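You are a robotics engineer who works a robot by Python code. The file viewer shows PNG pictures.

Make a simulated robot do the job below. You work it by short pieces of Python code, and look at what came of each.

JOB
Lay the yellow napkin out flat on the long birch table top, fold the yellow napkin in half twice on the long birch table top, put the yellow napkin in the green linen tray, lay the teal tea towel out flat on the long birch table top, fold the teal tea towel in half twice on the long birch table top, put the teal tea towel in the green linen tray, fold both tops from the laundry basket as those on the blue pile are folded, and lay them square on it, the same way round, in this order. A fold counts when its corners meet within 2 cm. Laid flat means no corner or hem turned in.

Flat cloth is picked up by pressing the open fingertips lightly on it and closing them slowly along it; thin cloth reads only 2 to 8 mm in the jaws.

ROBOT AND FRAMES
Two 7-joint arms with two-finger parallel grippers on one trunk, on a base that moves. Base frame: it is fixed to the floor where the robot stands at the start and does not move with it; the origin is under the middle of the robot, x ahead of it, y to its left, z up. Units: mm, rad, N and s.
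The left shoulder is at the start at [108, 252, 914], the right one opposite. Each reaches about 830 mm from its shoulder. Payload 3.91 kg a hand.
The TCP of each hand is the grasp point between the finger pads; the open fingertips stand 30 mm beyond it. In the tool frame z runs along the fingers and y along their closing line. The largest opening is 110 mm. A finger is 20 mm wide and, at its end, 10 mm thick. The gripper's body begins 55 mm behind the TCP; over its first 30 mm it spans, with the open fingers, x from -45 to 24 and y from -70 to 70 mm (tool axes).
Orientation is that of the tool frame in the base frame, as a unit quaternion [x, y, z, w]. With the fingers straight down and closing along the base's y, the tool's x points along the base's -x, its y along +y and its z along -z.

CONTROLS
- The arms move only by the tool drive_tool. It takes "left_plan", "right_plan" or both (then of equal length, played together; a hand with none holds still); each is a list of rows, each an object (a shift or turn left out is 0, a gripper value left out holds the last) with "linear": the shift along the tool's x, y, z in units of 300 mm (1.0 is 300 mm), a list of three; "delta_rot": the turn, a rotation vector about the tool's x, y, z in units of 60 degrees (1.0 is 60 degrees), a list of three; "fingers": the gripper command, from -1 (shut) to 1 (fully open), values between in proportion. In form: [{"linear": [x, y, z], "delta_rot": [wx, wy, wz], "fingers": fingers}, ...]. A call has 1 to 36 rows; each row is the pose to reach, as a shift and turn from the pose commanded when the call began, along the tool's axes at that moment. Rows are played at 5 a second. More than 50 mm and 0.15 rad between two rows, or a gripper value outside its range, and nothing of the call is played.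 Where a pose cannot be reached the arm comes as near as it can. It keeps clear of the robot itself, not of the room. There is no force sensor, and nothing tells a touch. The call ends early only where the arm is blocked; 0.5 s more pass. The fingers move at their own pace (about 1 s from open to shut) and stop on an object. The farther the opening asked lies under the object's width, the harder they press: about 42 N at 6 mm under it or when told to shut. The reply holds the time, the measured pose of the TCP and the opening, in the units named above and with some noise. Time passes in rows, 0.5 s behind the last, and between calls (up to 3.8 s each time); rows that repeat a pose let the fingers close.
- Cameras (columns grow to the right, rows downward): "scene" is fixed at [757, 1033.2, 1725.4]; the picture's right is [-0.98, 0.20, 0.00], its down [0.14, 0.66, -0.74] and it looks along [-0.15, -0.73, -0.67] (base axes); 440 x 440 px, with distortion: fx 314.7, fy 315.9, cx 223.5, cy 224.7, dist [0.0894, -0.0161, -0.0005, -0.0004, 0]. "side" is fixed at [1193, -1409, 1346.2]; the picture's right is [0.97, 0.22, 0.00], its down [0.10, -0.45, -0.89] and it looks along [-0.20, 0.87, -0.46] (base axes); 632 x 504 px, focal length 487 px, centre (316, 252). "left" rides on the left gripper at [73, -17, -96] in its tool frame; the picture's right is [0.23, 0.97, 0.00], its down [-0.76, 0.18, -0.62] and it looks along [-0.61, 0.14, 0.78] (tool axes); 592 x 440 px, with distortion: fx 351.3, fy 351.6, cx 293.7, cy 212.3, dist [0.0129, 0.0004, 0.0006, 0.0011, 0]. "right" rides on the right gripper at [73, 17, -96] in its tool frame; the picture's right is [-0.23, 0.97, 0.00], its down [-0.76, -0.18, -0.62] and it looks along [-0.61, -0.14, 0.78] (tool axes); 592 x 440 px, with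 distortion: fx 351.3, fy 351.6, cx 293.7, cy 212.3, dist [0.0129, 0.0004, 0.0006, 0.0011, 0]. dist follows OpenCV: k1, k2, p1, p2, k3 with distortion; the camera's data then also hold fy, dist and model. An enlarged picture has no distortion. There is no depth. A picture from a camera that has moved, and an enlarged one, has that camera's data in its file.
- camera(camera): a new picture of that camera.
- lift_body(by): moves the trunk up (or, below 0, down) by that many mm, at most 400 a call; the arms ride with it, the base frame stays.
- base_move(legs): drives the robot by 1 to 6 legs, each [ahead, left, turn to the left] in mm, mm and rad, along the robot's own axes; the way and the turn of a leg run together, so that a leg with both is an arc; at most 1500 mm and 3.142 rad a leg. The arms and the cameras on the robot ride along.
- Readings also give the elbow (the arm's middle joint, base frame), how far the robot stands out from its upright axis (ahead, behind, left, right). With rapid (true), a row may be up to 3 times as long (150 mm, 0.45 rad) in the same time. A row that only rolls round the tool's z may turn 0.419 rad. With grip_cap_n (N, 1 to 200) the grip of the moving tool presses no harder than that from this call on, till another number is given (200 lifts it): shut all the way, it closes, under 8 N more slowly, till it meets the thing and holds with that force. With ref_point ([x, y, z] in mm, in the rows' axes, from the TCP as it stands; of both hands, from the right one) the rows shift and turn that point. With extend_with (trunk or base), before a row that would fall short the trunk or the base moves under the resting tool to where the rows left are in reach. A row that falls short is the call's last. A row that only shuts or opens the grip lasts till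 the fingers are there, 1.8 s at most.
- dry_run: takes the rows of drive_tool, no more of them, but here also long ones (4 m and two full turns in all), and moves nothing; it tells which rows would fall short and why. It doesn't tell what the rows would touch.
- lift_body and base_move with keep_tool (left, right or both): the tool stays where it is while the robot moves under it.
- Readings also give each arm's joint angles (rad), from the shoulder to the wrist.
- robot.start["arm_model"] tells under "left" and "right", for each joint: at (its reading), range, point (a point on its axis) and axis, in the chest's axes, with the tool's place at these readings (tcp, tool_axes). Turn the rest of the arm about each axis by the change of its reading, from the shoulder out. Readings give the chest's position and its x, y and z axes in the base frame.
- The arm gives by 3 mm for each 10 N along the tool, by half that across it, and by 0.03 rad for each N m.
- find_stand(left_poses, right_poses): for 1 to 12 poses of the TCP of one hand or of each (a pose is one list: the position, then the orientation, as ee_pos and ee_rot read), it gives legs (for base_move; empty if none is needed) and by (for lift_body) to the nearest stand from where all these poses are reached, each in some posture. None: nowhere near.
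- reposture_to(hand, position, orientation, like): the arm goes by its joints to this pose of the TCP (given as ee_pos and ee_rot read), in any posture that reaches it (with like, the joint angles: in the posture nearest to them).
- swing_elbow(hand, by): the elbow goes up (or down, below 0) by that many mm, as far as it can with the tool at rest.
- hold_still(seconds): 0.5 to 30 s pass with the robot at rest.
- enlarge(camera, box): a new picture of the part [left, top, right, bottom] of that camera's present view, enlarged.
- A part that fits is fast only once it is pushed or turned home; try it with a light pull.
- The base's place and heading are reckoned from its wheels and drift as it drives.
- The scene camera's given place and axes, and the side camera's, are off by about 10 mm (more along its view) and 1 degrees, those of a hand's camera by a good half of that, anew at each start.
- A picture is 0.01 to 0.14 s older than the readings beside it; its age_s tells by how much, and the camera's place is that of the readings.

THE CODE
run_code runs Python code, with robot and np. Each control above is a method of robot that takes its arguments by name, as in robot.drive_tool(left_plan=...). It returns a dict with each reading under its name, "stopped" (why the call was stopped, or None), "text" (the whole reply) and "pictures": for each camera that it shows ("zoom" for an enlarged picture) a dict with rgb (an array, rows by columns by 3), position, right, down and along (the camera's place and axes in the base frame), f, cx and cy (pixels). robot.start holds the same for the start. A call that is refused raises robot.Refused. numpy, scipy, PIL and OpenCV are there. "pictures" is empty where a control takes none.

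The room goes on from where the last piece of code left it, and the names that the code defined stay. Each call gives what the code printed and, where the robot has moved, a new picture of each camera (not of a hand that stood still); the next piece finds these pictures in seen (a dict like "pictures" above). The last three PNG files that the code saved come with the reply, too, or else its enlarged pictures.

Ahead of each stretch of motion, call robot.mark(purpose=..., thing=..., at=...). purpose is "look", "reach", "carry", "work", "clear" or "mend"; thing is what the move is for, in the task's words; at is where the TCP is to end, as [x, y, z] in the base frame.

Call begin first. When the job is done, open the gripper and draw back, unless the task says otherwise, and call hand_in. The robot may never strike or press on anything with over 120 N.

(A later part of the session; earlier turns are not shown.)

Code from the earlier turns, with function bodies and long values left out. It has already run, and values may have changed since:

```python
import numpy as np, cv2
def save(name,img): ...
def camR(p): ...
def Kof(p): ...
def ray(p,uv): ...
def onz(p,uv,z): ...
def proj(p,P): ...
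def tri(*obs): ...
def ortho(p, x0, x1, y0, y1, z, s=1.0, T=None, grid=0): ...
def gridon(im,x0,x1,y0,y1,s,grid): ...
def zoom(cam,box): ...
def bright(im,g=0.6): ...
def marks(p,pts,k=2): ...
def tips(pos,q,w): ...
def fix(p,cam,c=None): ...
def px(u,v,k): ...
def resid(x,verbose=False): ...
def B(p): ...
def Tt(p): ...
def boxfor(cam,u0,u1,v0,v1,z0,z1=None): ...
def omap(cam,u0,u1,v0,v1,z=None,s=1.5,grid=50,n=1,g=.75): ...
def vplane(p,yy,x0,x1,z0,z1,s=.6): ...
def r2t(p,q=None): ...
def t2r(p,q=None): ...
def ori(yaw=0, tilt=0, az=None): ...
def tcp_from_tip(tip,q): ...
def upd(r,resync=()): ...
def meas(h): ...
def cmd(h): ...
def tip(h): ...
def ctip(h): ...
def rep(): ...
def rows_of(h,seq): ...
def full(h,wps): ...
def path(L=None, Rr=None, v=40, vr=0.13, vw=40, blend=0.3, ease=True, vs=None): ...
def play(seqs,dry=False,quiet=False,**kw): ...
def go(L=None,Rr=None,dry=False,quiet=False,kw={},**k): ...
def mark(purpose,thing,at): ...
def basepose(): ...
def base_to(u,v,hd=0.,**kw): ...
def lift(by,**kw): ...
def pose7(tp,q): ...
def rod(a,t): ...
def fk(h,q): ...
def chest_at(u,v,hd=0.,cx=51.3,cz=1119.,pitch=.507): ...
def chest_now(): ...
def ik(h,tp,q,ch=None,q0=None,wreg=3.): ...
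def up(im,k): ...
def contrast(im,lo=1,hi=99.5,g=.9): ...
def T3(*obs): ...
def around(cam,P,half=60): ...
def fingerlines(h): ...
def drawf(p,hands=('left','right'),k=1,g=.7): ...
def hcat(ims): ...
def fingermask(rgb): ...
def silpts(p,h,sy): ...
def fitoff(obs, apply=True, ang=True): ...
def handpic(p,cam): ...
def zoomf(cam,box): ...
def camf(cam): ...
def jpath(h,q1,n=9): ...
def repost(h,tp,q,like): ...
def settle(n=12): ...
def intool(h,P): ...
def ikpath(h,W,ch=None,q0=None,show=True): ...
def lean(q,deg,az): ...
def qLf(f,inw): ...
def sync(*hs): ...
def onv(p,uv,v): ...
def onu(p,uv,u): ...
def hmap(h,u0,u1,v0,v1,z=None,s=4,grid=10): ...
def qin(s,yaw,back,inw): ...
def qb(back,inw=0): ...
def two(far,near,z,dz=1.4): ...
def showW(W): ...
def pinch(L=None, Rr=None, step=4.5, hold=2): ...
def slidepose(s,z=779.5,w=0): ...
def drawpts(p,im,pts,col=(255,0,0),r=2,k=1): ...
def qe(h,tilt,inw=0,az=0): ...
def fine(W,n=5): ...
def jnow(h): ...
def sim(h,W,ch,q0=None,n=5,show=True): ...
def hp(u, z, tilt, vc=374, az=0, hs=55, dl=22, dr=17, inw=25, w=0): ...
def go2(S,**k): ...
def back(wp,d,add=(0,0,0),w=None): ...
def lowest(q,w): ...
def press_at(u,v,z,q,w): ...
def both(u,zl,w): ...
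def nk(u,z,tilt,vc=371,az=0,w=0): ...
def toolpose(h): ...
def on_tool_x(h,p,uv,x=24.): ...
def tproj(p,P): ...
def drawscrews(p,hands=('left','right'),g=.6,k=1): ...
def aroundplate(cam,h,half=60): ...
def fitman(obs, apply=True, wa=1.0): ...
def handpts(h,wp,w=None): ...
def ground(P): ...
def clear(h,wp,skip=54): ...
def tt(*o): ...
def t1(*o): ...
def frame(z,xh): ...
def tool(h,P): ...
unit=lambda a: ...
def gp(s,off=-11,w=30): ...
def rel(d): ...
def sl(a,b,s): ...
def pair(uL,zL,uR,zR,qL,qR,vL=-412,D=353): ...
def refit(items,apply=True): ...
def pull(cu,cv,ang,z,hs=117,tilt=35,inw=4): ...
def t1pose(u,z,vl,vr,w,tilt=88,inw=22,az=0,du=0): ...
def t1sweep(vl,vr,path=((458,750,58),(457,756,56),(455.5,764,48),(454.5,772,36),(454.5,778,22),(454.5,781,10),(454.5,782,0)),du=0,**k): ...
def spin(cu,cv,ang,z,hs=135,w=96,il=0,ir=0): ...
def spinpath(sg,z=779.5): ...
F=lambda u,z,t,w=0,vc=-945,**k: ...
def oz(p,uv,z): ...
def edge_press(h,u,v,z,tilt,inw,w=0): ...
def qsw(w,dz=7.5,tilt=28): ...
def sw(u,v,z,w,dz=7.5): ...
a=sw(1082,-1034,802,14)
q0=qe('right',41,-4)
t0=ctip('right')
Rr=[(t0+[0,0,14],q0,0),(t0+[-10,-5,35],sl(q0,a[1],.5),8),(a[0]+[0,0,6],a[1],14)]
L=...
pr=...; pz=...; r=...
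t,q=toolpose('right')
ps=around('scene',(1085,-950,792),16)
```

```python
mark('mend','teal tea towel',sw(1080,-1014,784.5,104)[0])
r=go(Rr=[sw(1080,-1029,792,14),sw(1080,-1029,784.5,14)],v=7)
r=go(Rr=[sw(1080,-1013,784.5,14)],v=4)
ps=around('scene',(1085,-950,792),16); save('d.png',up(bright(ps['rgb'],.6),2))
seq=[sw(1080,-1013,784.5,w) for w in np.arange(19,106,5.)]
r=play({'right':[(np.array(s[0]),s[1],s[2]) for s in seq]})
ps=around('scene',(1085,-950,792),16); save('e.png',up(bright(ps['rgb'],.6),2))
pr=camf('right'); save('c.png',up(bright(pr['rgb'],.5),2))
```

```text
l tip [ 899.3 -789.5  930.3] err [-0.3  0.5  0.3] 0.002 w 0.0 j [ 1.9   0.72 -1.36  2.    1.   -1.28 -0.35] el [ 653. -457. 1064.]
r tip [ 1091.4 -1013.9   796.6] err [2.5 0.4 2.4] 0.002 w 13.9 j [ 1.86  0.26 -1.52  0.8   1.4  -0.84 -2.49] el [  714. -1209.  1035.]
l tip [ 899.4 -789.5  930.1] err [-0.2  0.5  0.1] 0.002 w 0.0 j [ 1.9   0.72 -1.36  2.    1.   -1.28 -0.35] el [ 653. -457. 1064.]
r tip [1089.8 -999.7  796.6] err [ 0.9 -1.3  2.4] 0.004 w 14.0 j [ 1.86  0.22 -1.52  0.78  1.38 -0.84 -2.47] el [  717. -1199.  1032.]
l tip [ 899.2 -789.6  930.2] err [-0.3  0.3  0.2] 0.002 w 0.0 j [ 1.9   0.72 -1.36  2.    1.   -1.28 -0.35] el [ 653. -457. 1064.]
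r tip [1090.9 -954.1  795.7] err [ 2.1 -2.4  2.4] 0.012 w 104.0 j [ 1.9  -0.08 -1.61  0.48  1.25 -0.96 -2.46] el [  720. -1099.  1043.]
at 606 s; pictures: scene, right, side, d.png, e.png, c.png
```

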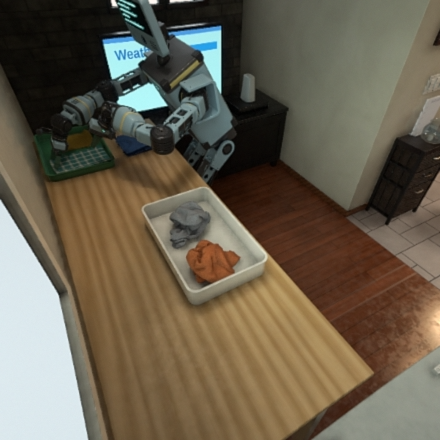

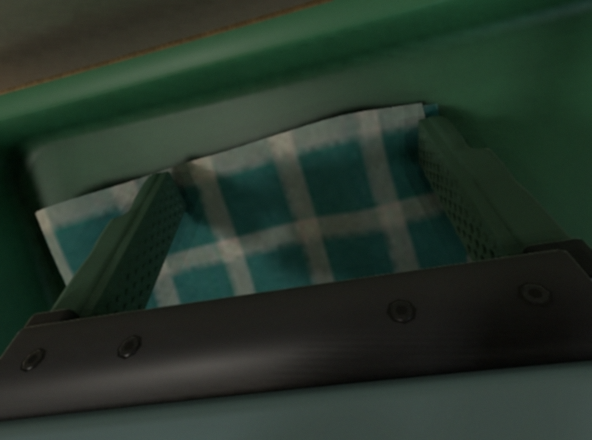

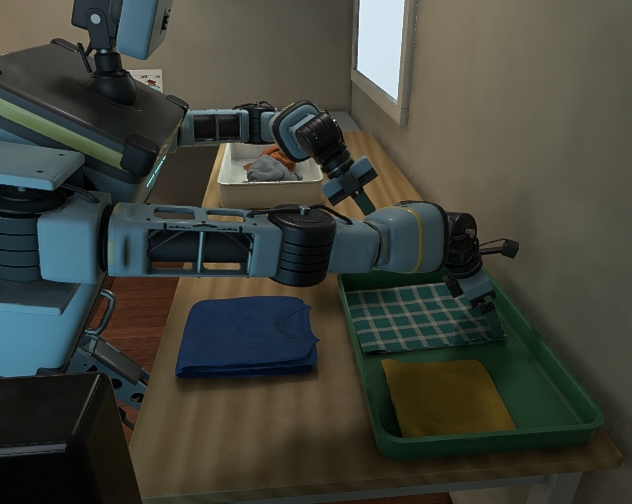

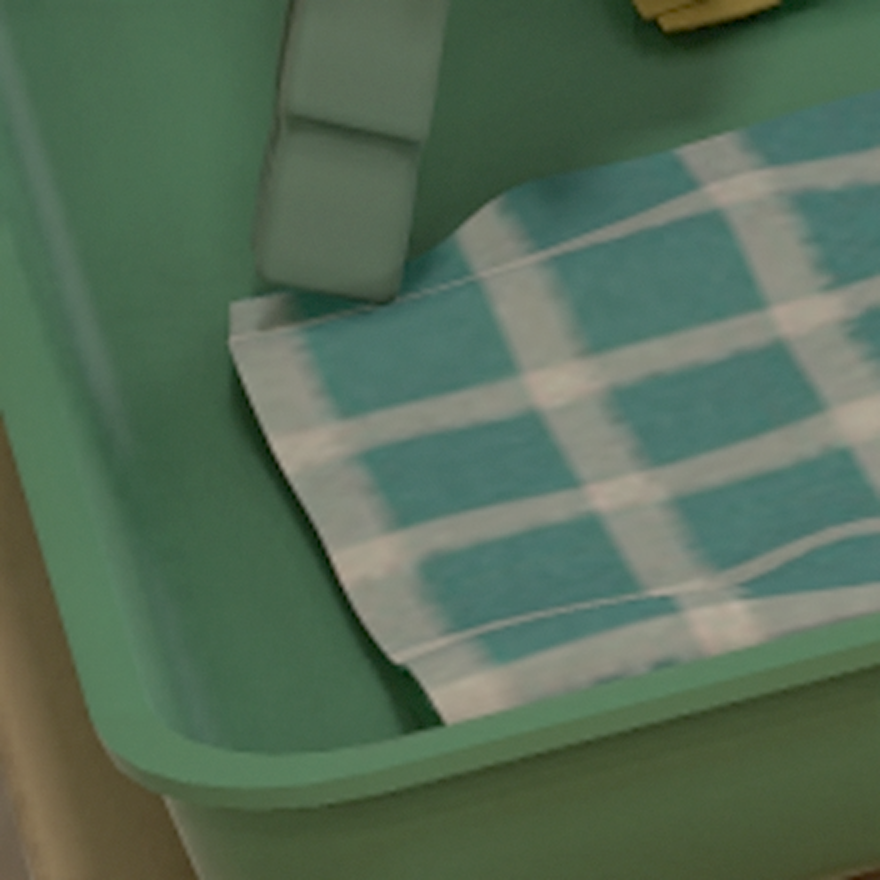

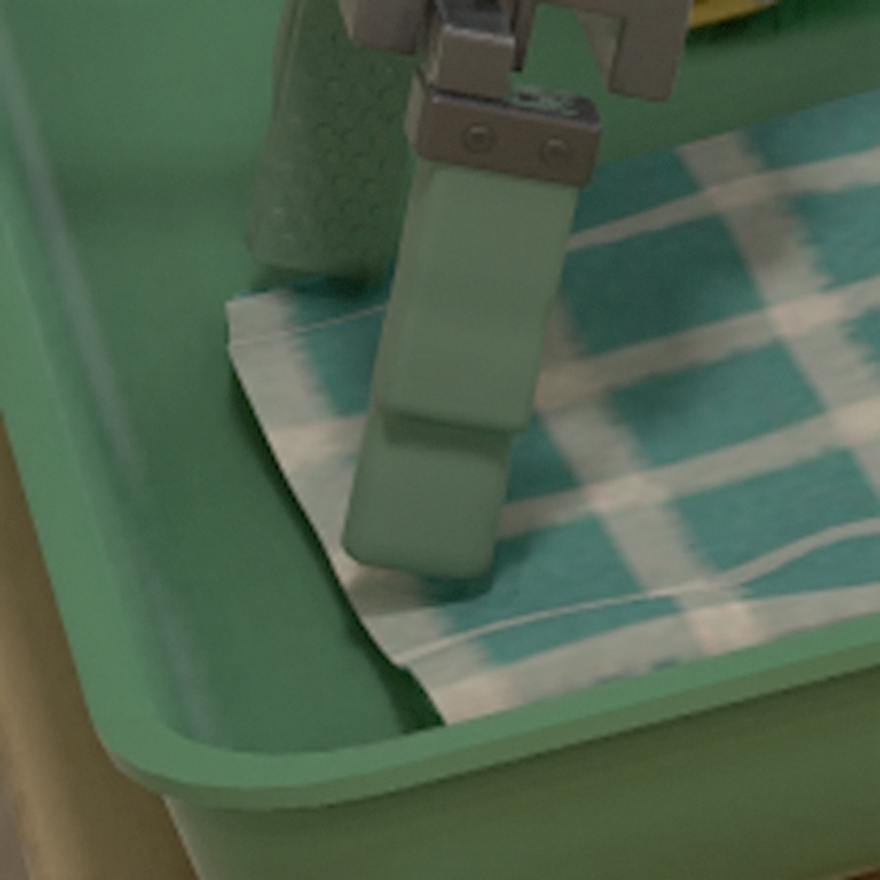

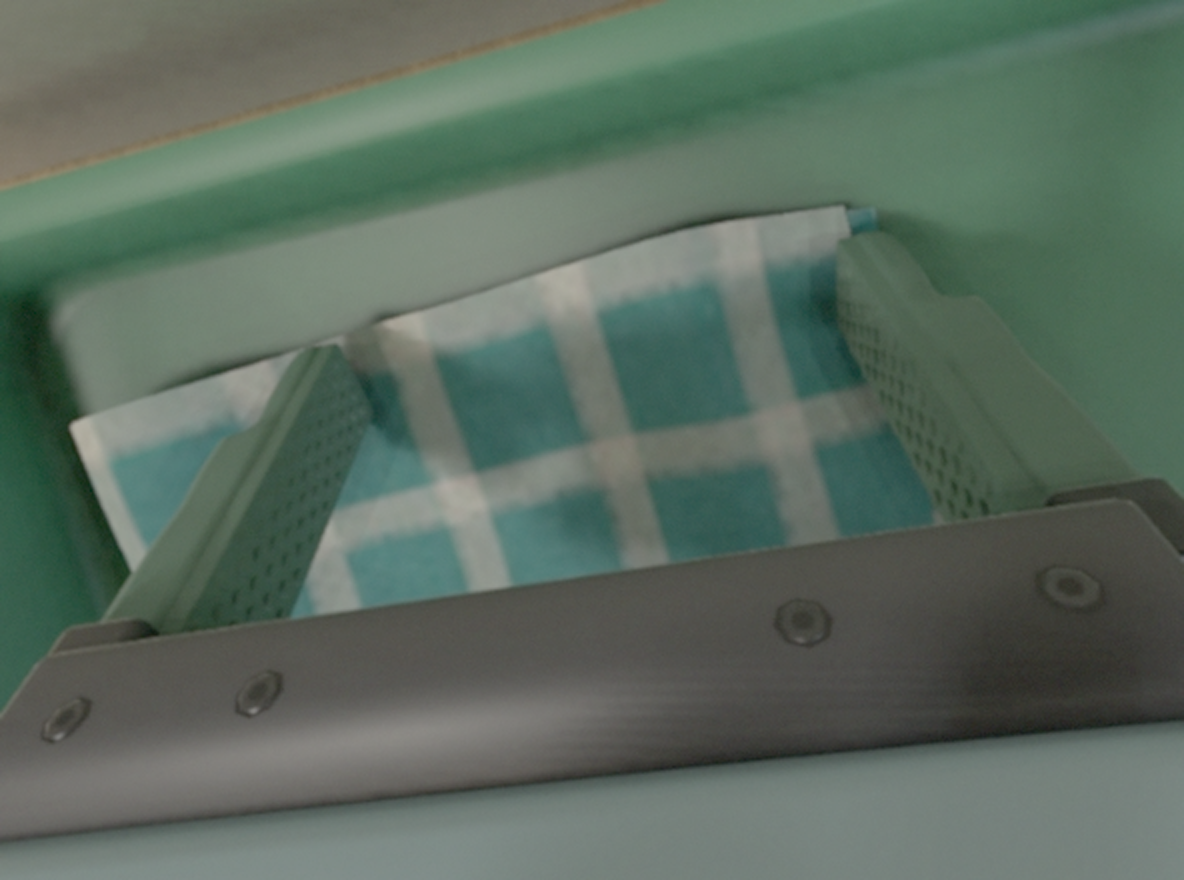

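```python
pl=around('left',(1050,-850,795),60); save('c.png',up(bright(pl['rgb'],.5),2))
pz=around('side',(1070,-860,795),30); save('d.png',up(bright(pz['rgb'],.6),2))
```

```text
at 606 s; pictures: c.png, d.png
```

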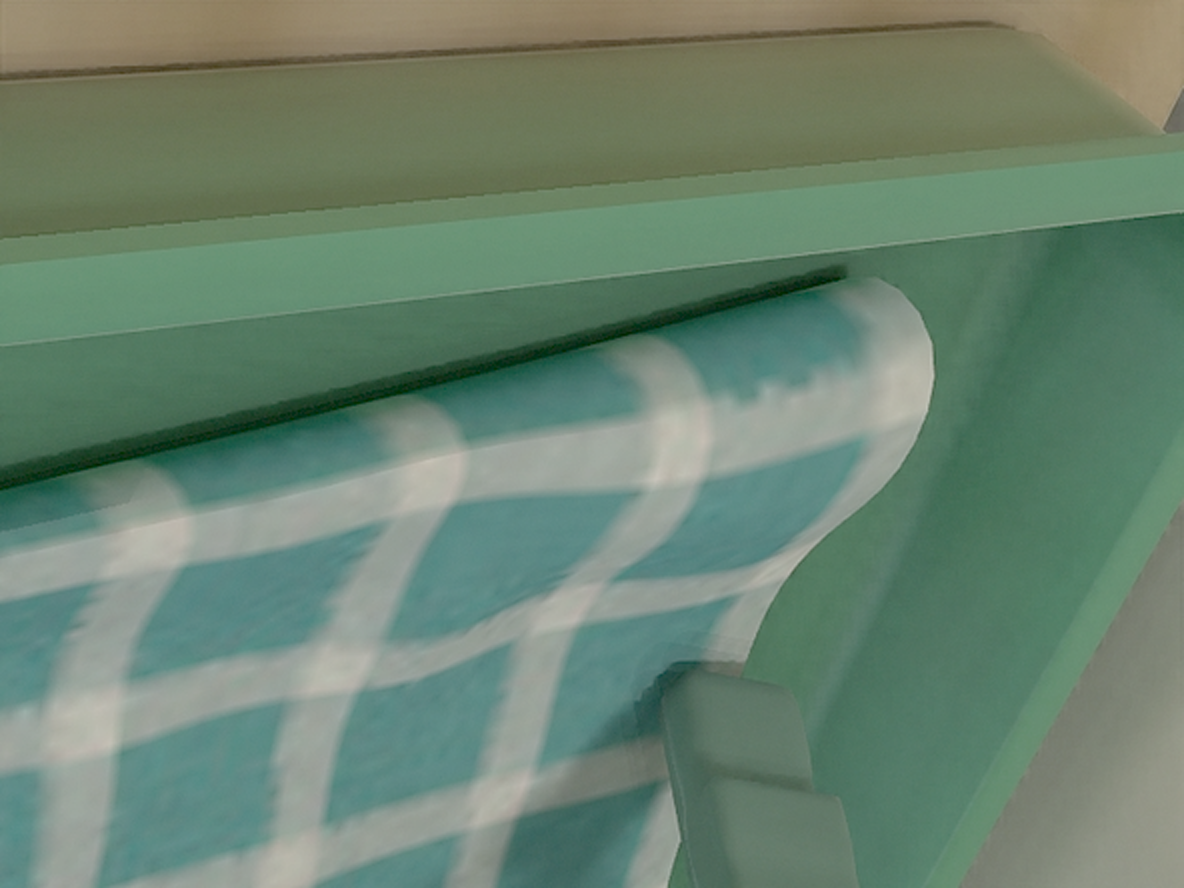

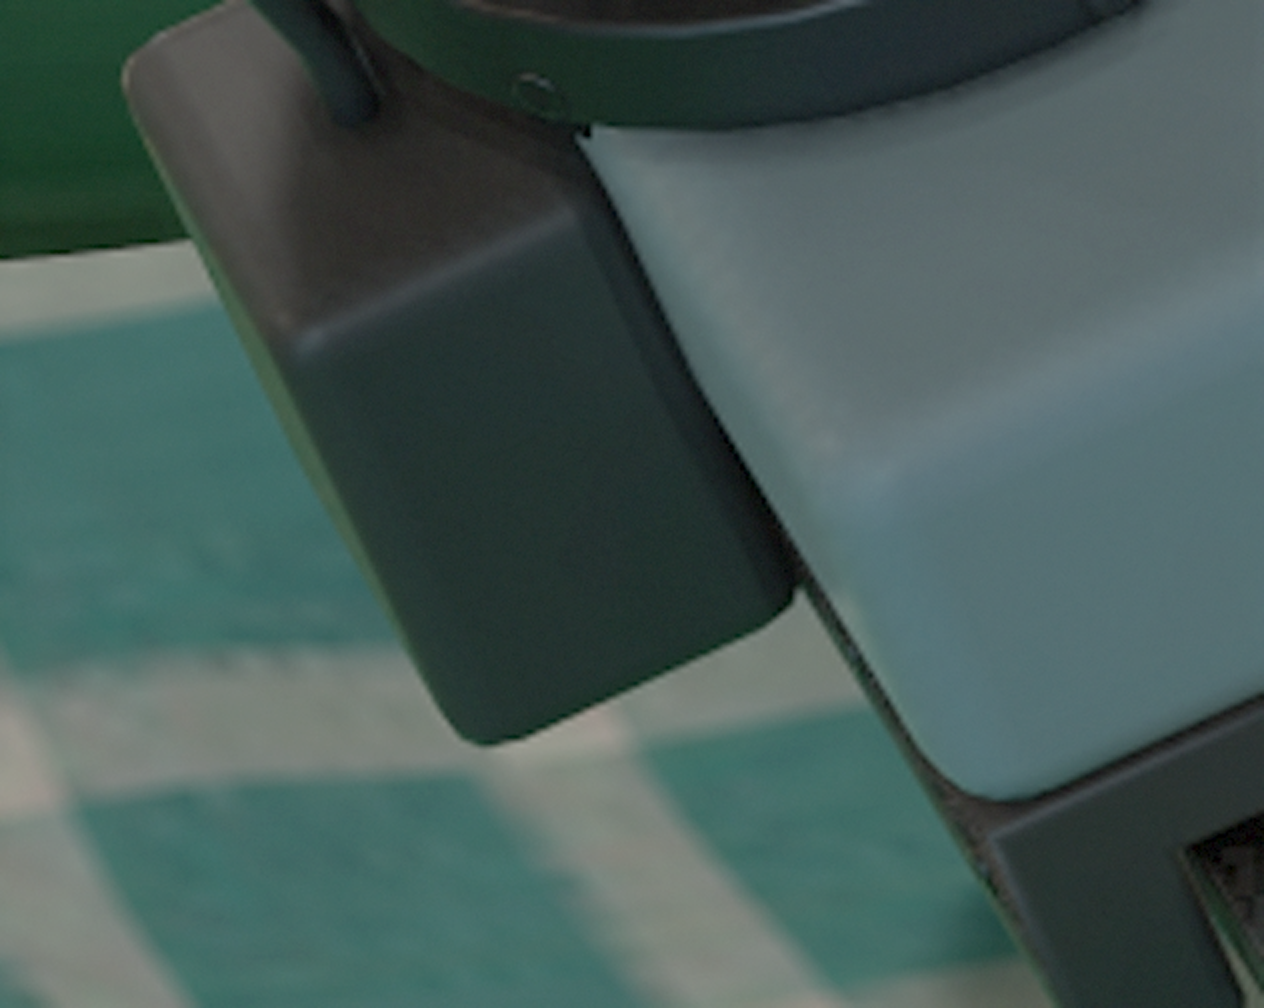

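```python
ps=around('scene',(1085,-950,792),16)
print('B',tt((pl,680,448),(ps,722,625)))
print('A mid stripe at hem',tt((pl,928,395),(ps,417,700)))
print('stripe2 at hem',tt((pl,787,572),(ps,395,662)))
prof=[(850,280),(875,279),(900,292),(920,315),(931,345),(933,375),(928,410),(912,450),(885,487),(840,525),(800,562),(770,605),(748,660)]
for u in (1088,1092):
    P=np.array([onu(pl,(x/2,y/2),u) for x,y in prof]); print(u); print(np.round(P[:,1:],1).T)
```

```text
B (array([1053.1, -843. ,  807. ]), array([0.3, 0.3]))
A mid stripe at hem (array([1098.3, -841.2,  807.7]), array([0.5, 0.5]))
stripe2 at hem (array([1100.9, -879.5,  794.4]), array([0.7, 0.7]))
1088
[[-830.5 -828.  -826.9 -827.4 -829.4 -832.3 -836.5 -842.3 -849.1 -858.4
  -867.4 -876.3 -886.1]
 [ 794.5  798.5  803.3  808.   811.8  814.2  815.9  816.3  814.9  810.5
   806.7  804.9  805.3]]
1092
[[-832.8 -830.2 -829.2 -829.7 -831.8 -834.7 -838.9 -844.8 -851.7 -861.1
  -870.3 -879.4 -889.3]
 [ 791.3  795.3  800.2  805.   808.8  811.2  813.   813.4  811.9  807.5
   803.6  801.8  802.2]]
at 606 s; pictures: 1037_zoom.png
```

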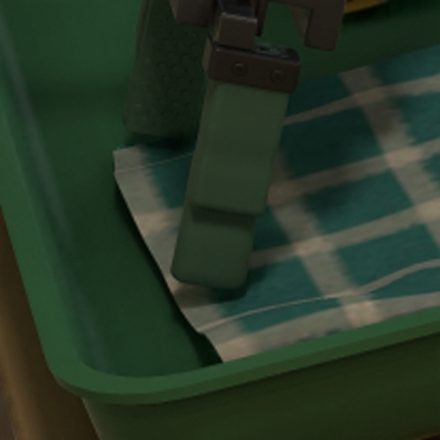

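```python
ws=np.arange(98,13,-6.); n=len(ws)
seqR=[sw(1080,-1013-16*min(1,(i+1)/n*1.2),784.5,w) for i,w in enumerate(ws)]
Lp=edge_press('left',1008,-850,826,22,8)
print(clear('left',edge_press('left',1008,-848,786,22,8)))
l0=(ctip('left'),qe('left',35,14))
seqL=[]
for i in range(n):
    s=(i+1)/n; s=s*s*(3-2*s); seqL.append((l0[0]*(1-s)+Lp[0]*s,sl(l0[1],Lp[1],s),0.))
seqs={'left':seqL,'right':[(np.array(s[0]),s[1],s[2]) for s in seqR]}
r=play(seqs,dry=True)
if 'every row' in r['text']:
    mark('mend','teal tea towel',Lp[0]); r=play(seqs)
    ps=around('scene',(1060,-930,792),20); save('e.png',up(bright(ps['rgb'],.6),2))
    pl=camf('left'); save('c.png',up(bright(pl['rgb'],.5),2))
```

```text
(1.0, 21.7, array([ 993., -845.,  807.]))
dry 15 rows: every row is in reach
l tip [1016.7 -859.7  831.5] err [-0.1  0.2  0.4] 0.007 w 0.0 j [ 1.86  0.2  -1.41  1.09  1.12 -1.22 -0.71] el [ 713. -613. 1036.]
r tip [ 1090.9 -1014.6   795.9] err [ 1.9 -0.3  1.6] 0.006 w 13.5 j [ 1.85  0.26 -1.53  0.8   1.39 -0.83 -2.49] el [  714. -1212.  1037.]
at 610 s; pictures: scene, right, left, side, e.png, c.png
```

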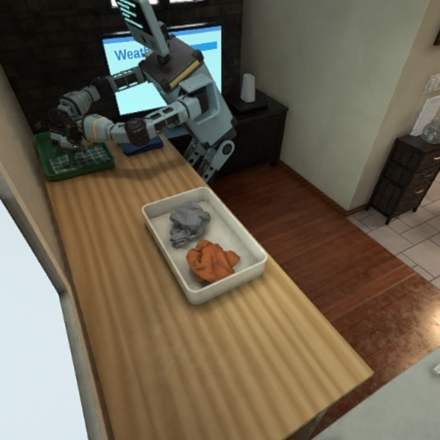

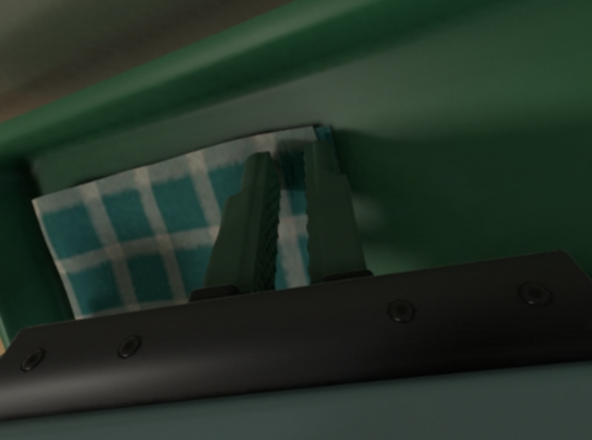

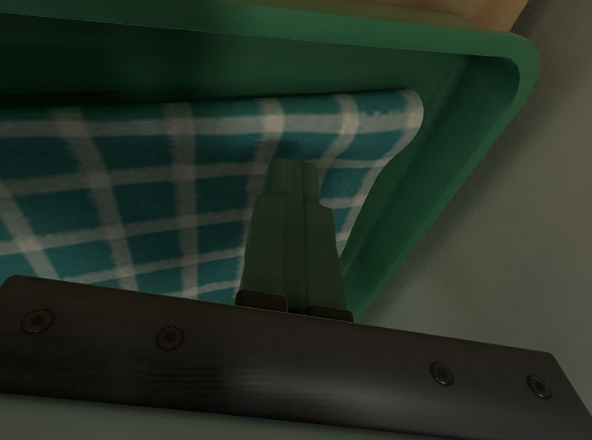

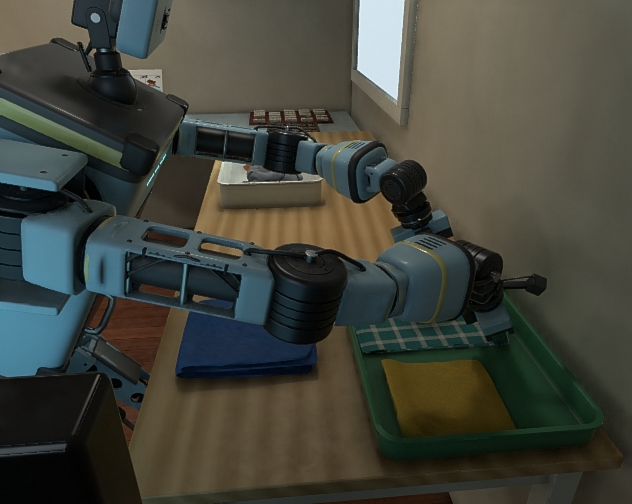

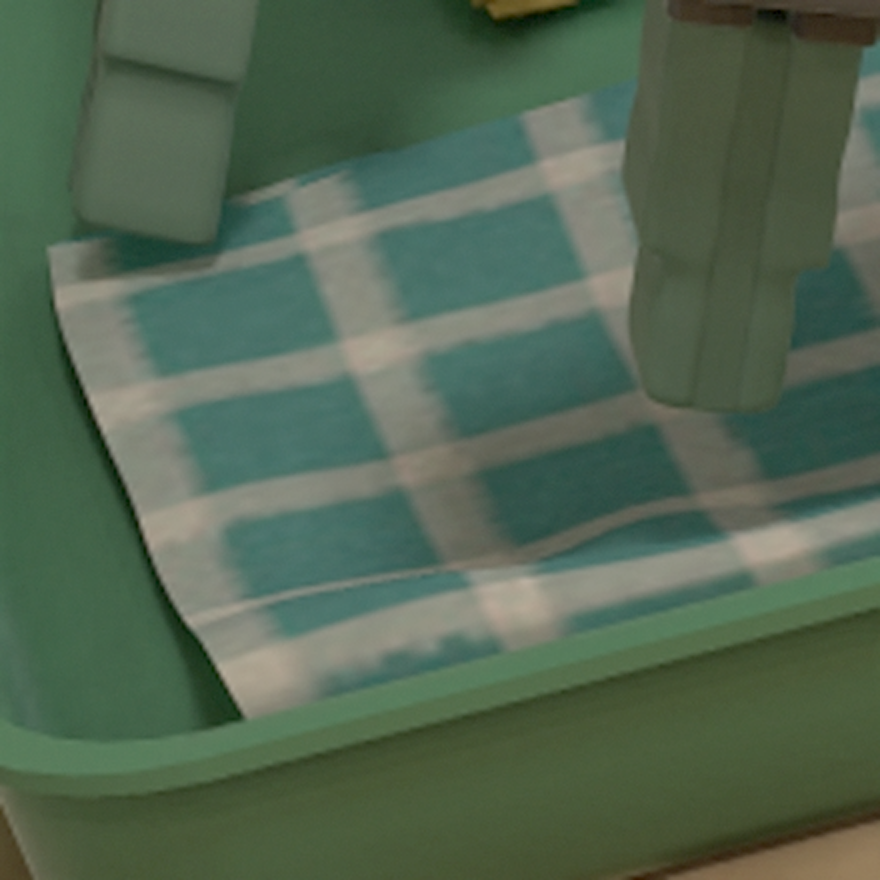

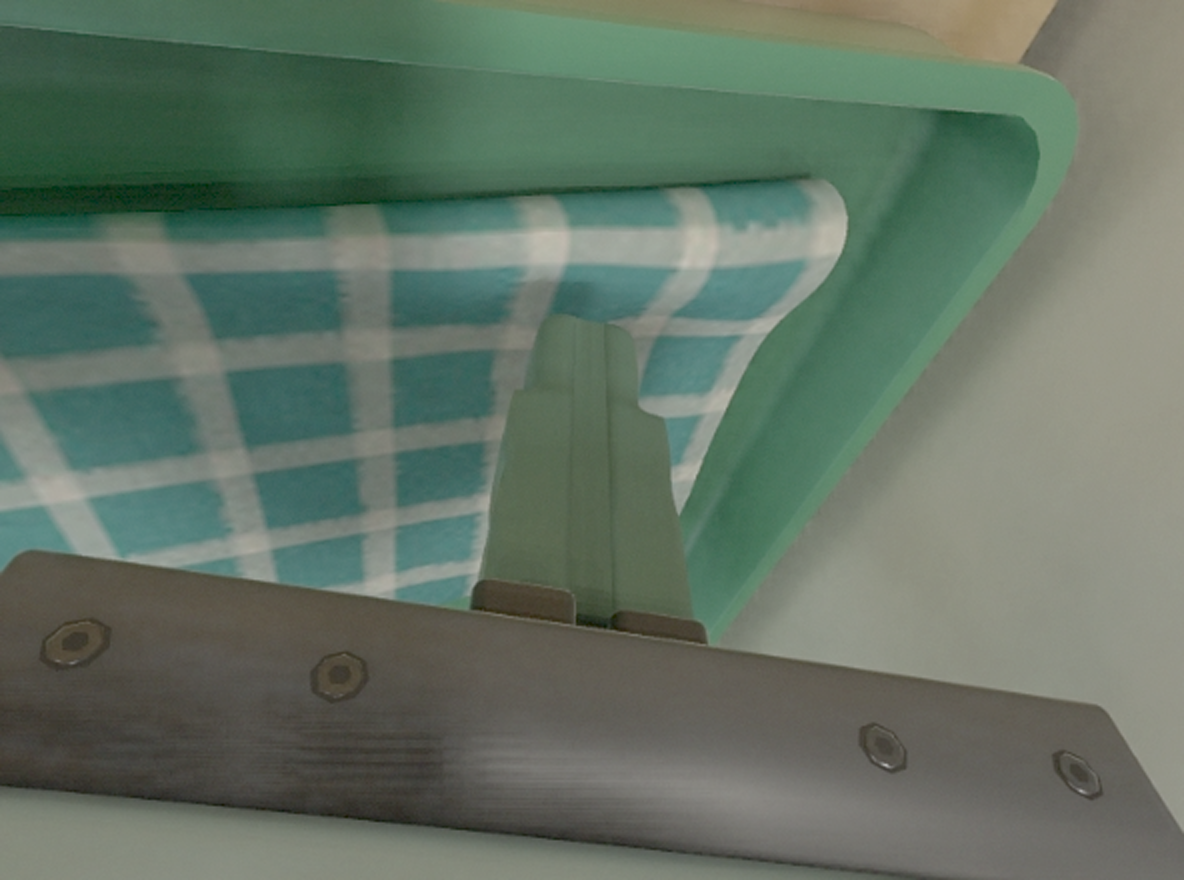

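```python
Rr0=sw(1080,-1029,784.5,14)
r=go(L=[edge_press('left',1008,-851,800,22,10),edge_press('left',1008,-851,786.5,22,10)],Rr=[Rr0,Rr0],v=10)
r=go(Rr=[sw(1080,-1011.5,784.5,14)],v=4)
ps=around('scene',(1060,-930,792),20); save('d.png',up(bright(ps['rgb'],.6),2))
pl=camf('left'); save('c.png',up(bright(pl['rgb'],.5),2))
pr=camf('right'); save('e.png',up(bright(pr['rgb'],.5),2))
```

```text
l tip [1017.2 -859.   794.8] err [0.5 1.8 3. ] 0.003 w 0.0 j [ 1.81  0.2  -1.43  1.05  1.13 -1.13 -0.73] el [ 709. -613. 1023.]
r tip [ 1090.7 -1014.8   795.9] err [ 1.6 -0.5  1.6] 0.008 w 13.5 j [ 1.86  0.26 -1.53  0.81  1.39 -0.83 -2.49] el [  713. -1212.  1031.]
l tip [1016.9 -859.   794.7] err [0.3 1.8 2.9] 0.005 w 0.0 j [ 1.81  0.2  -1.43  1.05  1.13 -1.13 -0.73] el [ 709. -613. 1023.]
r tip [1089.9 -998.3  796.7] err [ 0.9 -1.4  2.4] 0.008 w 13.9 j [ 1.86  0.22 -1.53  0.78  1.38 -0.83 -2.47] el [  717. -1200.  1032.]
at 613 s; pictures: scene, right, left, side, d.png, c.png, e.png
```

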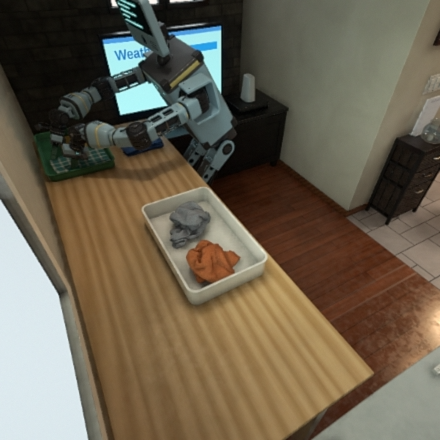

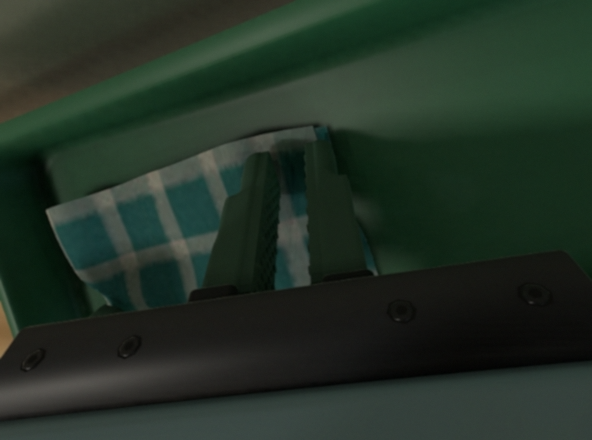

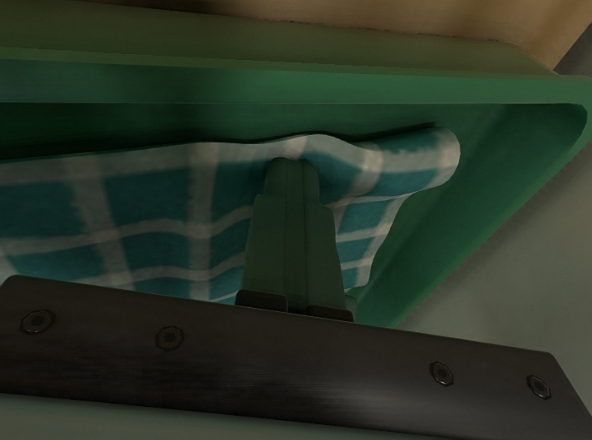

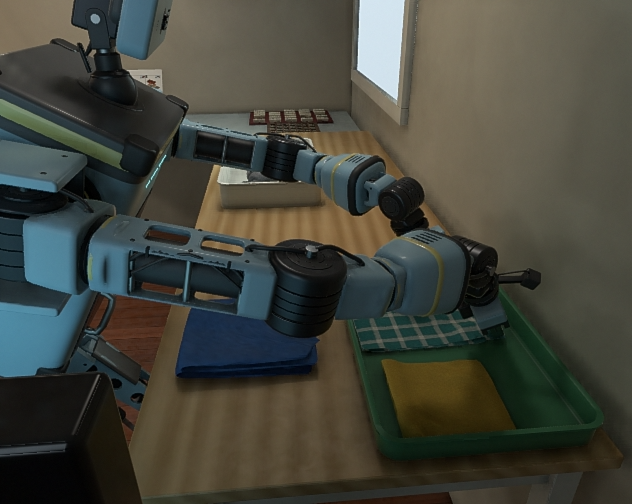

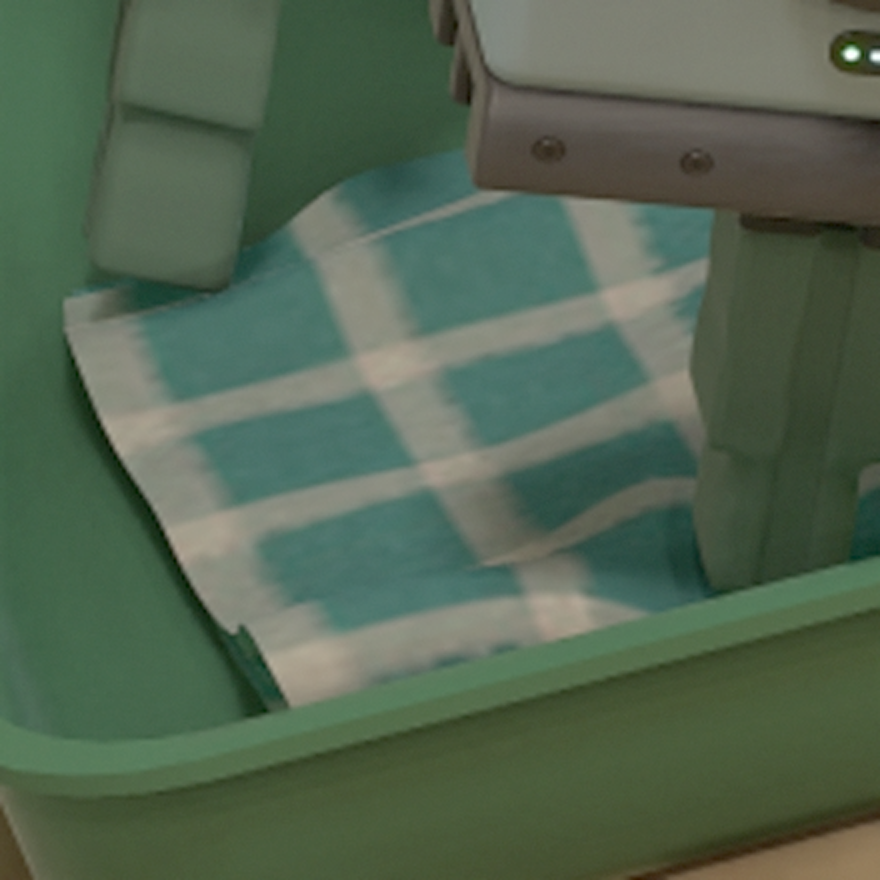

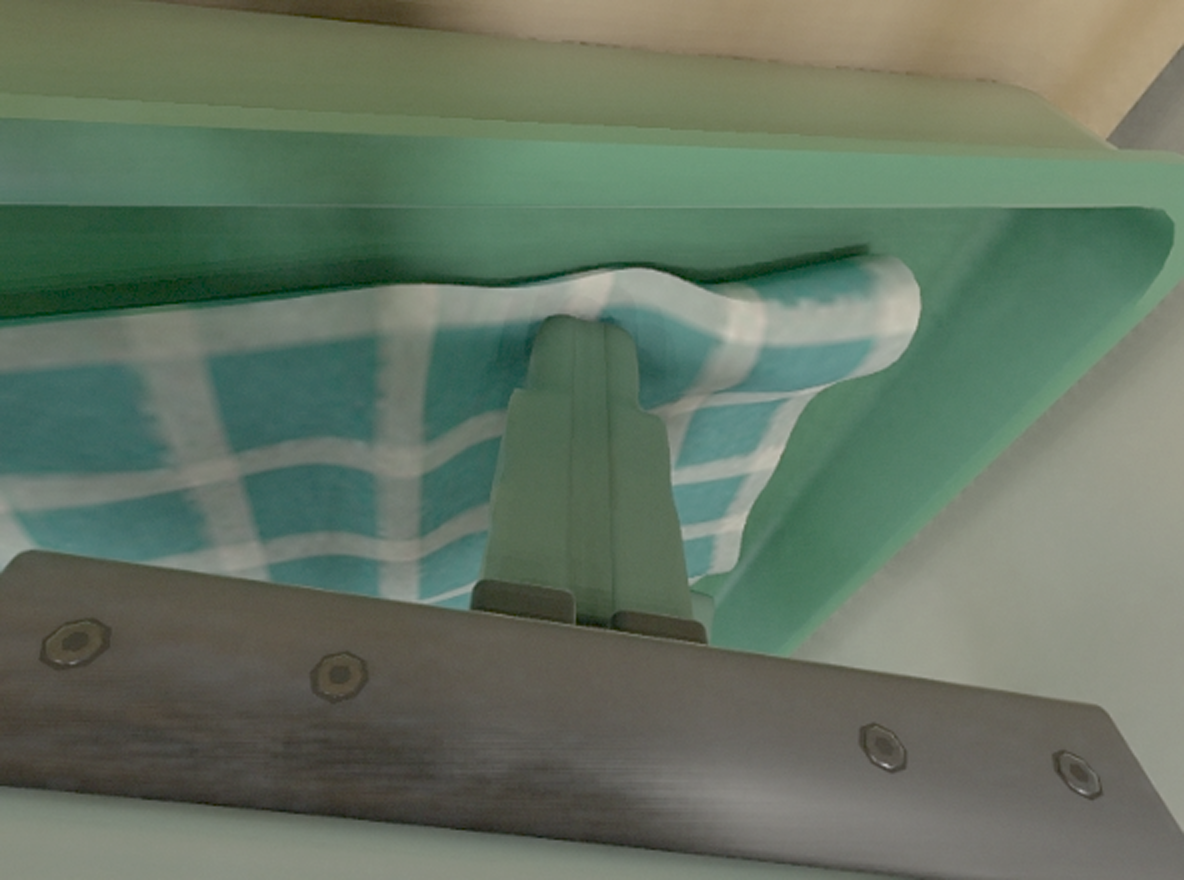

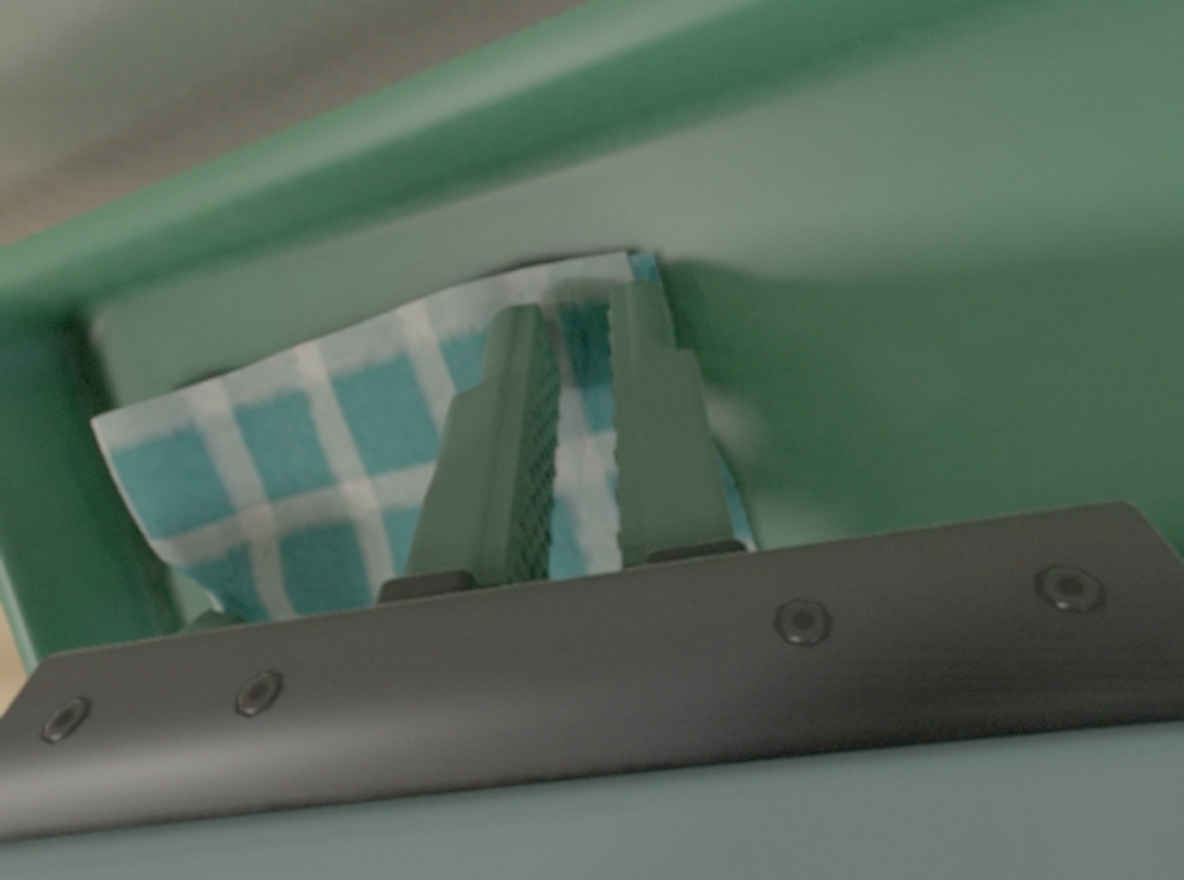

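```python
pl=around('left',(1085,-855,797),70); save('c.png',up(bright(pl['rgb'],.5),2))
ps=around('scene',(1085,-880,797),10); save('d.png',up(bright(ps['rgb'],.6),2))
```

```text
at 613 s; pictures: c.png, d.png
```

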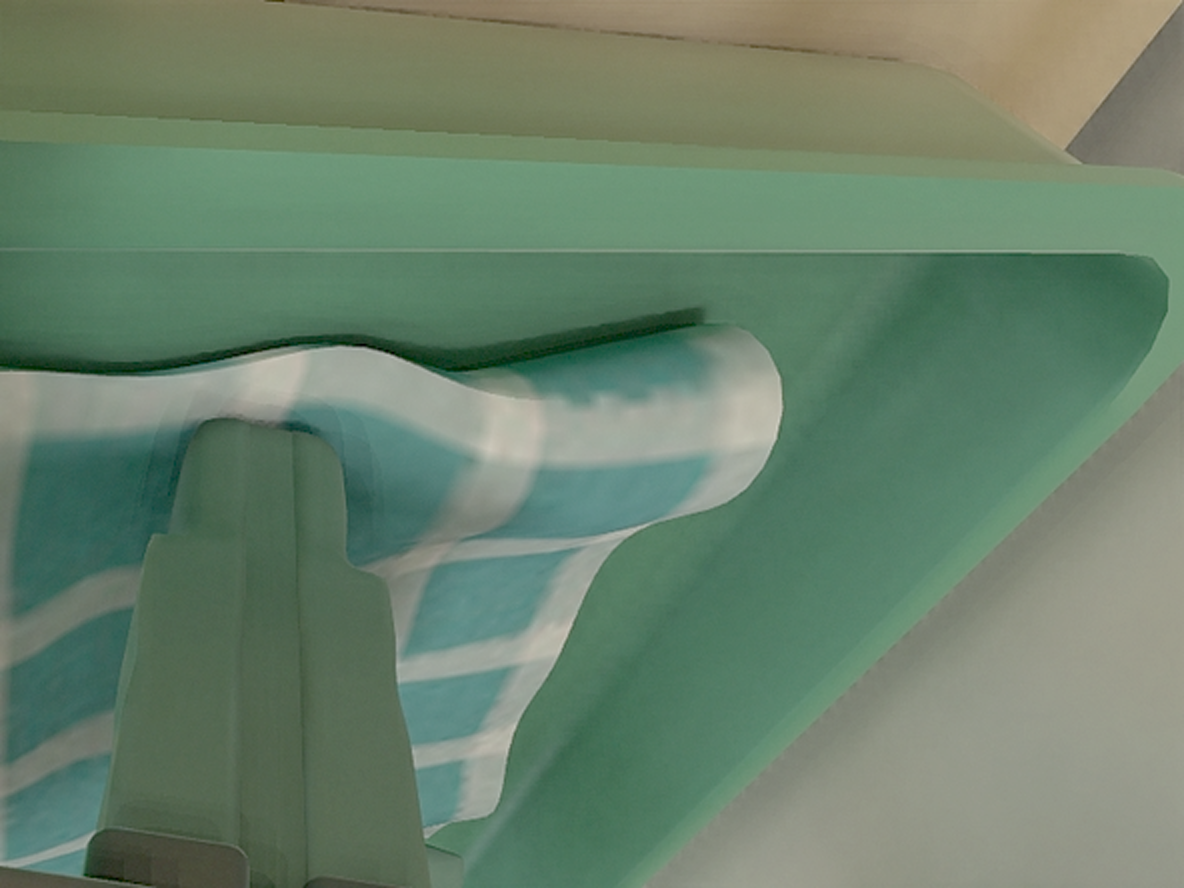

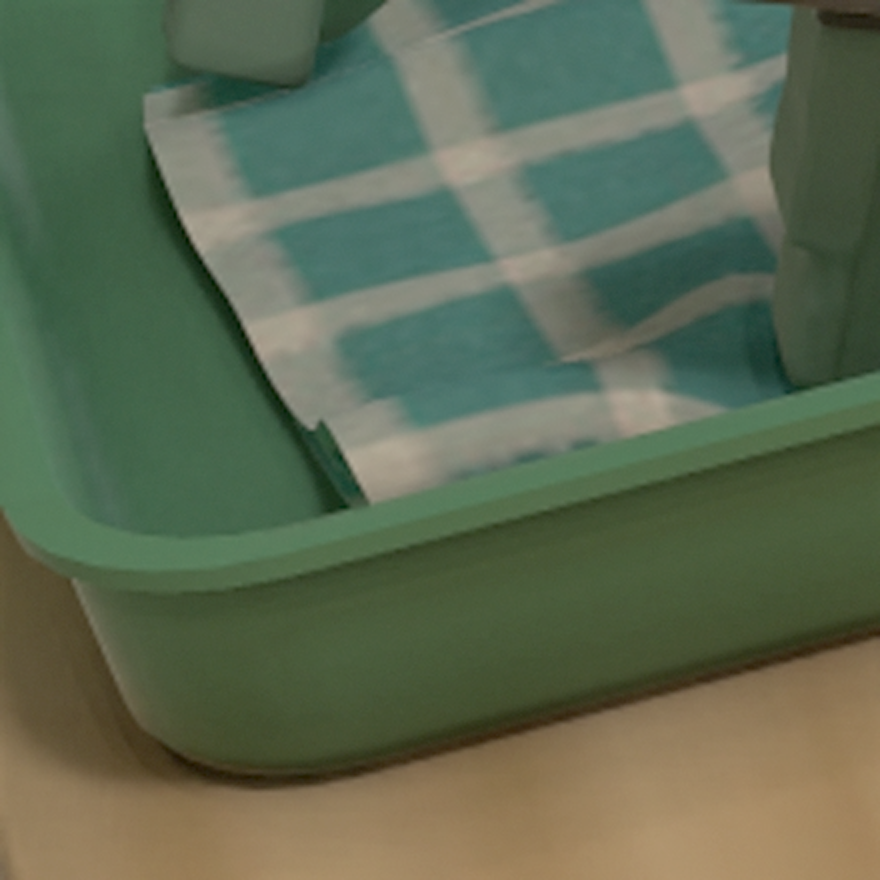

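```python
A_,e_=tt((pl,779,425),(ps,350,470)); print(A_,e_)
print('stripe3 at hem',tt((pl,562,650),(ps,250,338)),'stripe4',tt((pl,512,740),(ps,188,228)))
prof=[(700,323),(730,324),(755,337),(773,360),(781,390),(779,425),(768,460),(748,490),(715,508),(665,520),(625,540),(597,575),(578,615),(562,650)]
for u in (A_[0],A_[0]+4):
    P=np.array([onu(pl,(x/2,y/2),u) for x,y in prof]); print(u); print(np.round(P[:,1:],1).T, np.round(np.cumsum(np.linalg.norm(np.diff(P,axis=0),axis=1)),1))
```

```text
[1094.4 -841.5  809. ] [0.3 0.3]
stripe3 at hem (array([1103.4, -917. ,  793.5]), array([0.2, 0.2])) stripe4 (array([1107. , -952.6,  794.4]), array([0.7, 0.7]))
1094.4
[[-839.9 -836.4 -834.9 -835.3 -837.5 -841.4 -846.5 -852.3 -859.  -868.2
  -877.8 -888.1 -897.9 -906.9]
 [ 786.8  791.7  796.8  801.7  805.7  808.9  810.9  811.3  808.6  802.3
   797.9  797.1  798.6  800.1]] [ 6.  11.3 16.3 20.8 25.9 31.3 37.2 44.4 55.5 66.1 76.4 86.3 95.5]
1098.4
[[-842.4 -838.8 -837.3 -837.7 -840.  -844.  -849.2 -855.2 -862.1 -871.6
  -881.5 -892.1 -902.2 -911.4]
 [ 783.6  788.7  793.9  798.9  803.1  806.3  808.4  808.8  806.   799.6
   795.1  794.3  795.8  797.3]] [ 6.2 11.7 16.7 21.5 26.6 32.2 38.2 45.6 57.1 68.  78.6 88.8 98.1]
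at 613 s; pictures: none, as the robot has not moved
```

```python
seq=[sw(1080,-1009,784.5,14),sw(1080,-1006.5,784.5,14)]+[sw(1080,-1006,784.5,w,6.8) for w in np.arange(19,75,5.)]
seqs={'right':[(np.array(s[0]),s[1],s[2]) for s in seq]}
r=play(seqs,dry=True)
if 'every row' in r['text']:
    r=play(seqs)
    ps=around('scene',(1060,-930,792),20); save('d.png',up(bright(ps['rgb'],.6),2))
    r=go(L=[edge_press('left',1006,-848,806,22,10),edge_press('left',985,-835,850,26,12)],v=14)
    ps=around('scene',(1060,-930,792),20); save('e.png',up(bright(ps['rgb'],.6),2))
    pl=around('left',(1070,-865,797),70); save('c.png',up(bright(pl['rgb'],.5),2))
```

```text
dry 14 rows: every row is in reach
l tip [1016.7 -859.   794.7] err [0.1 1.8 2.9] 0.005 w 0.0 j [ 1.81  0.2  -1.43  1.05  1.13 -1.13 -0.73] el [ 709. -613. 1023.]
r tip [1090.2 -960.9  795.6] err [ 1.2 -1.1  2.5] 0.013 w 73.5 j [ 1.9  -0.03 -1.62  0.54  1.25 -0.95 -2.43] el [  718. -1117.  1043.]
l tip [ 993.8 -845.   856.2] err [ 0.9 -0.2 -0. ] 0.006 w 0.0 j [ 1.86  0.36 -1.39  1.36  1.09 -1.2  -0.61] el [ 705. -563. 1042.]
r tip [1090.4 -960.7  795.4] err [ 1.5 -0.8  2.4] 0.011 w 73.7 j [ 1.9  -0.03 -1.62  0.54  1.25 -0.96 -2.43] el [  718. -1115.  1043.]
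at 618 s; pictures: scene, right, left, side, d.png, e.png, c.png
```

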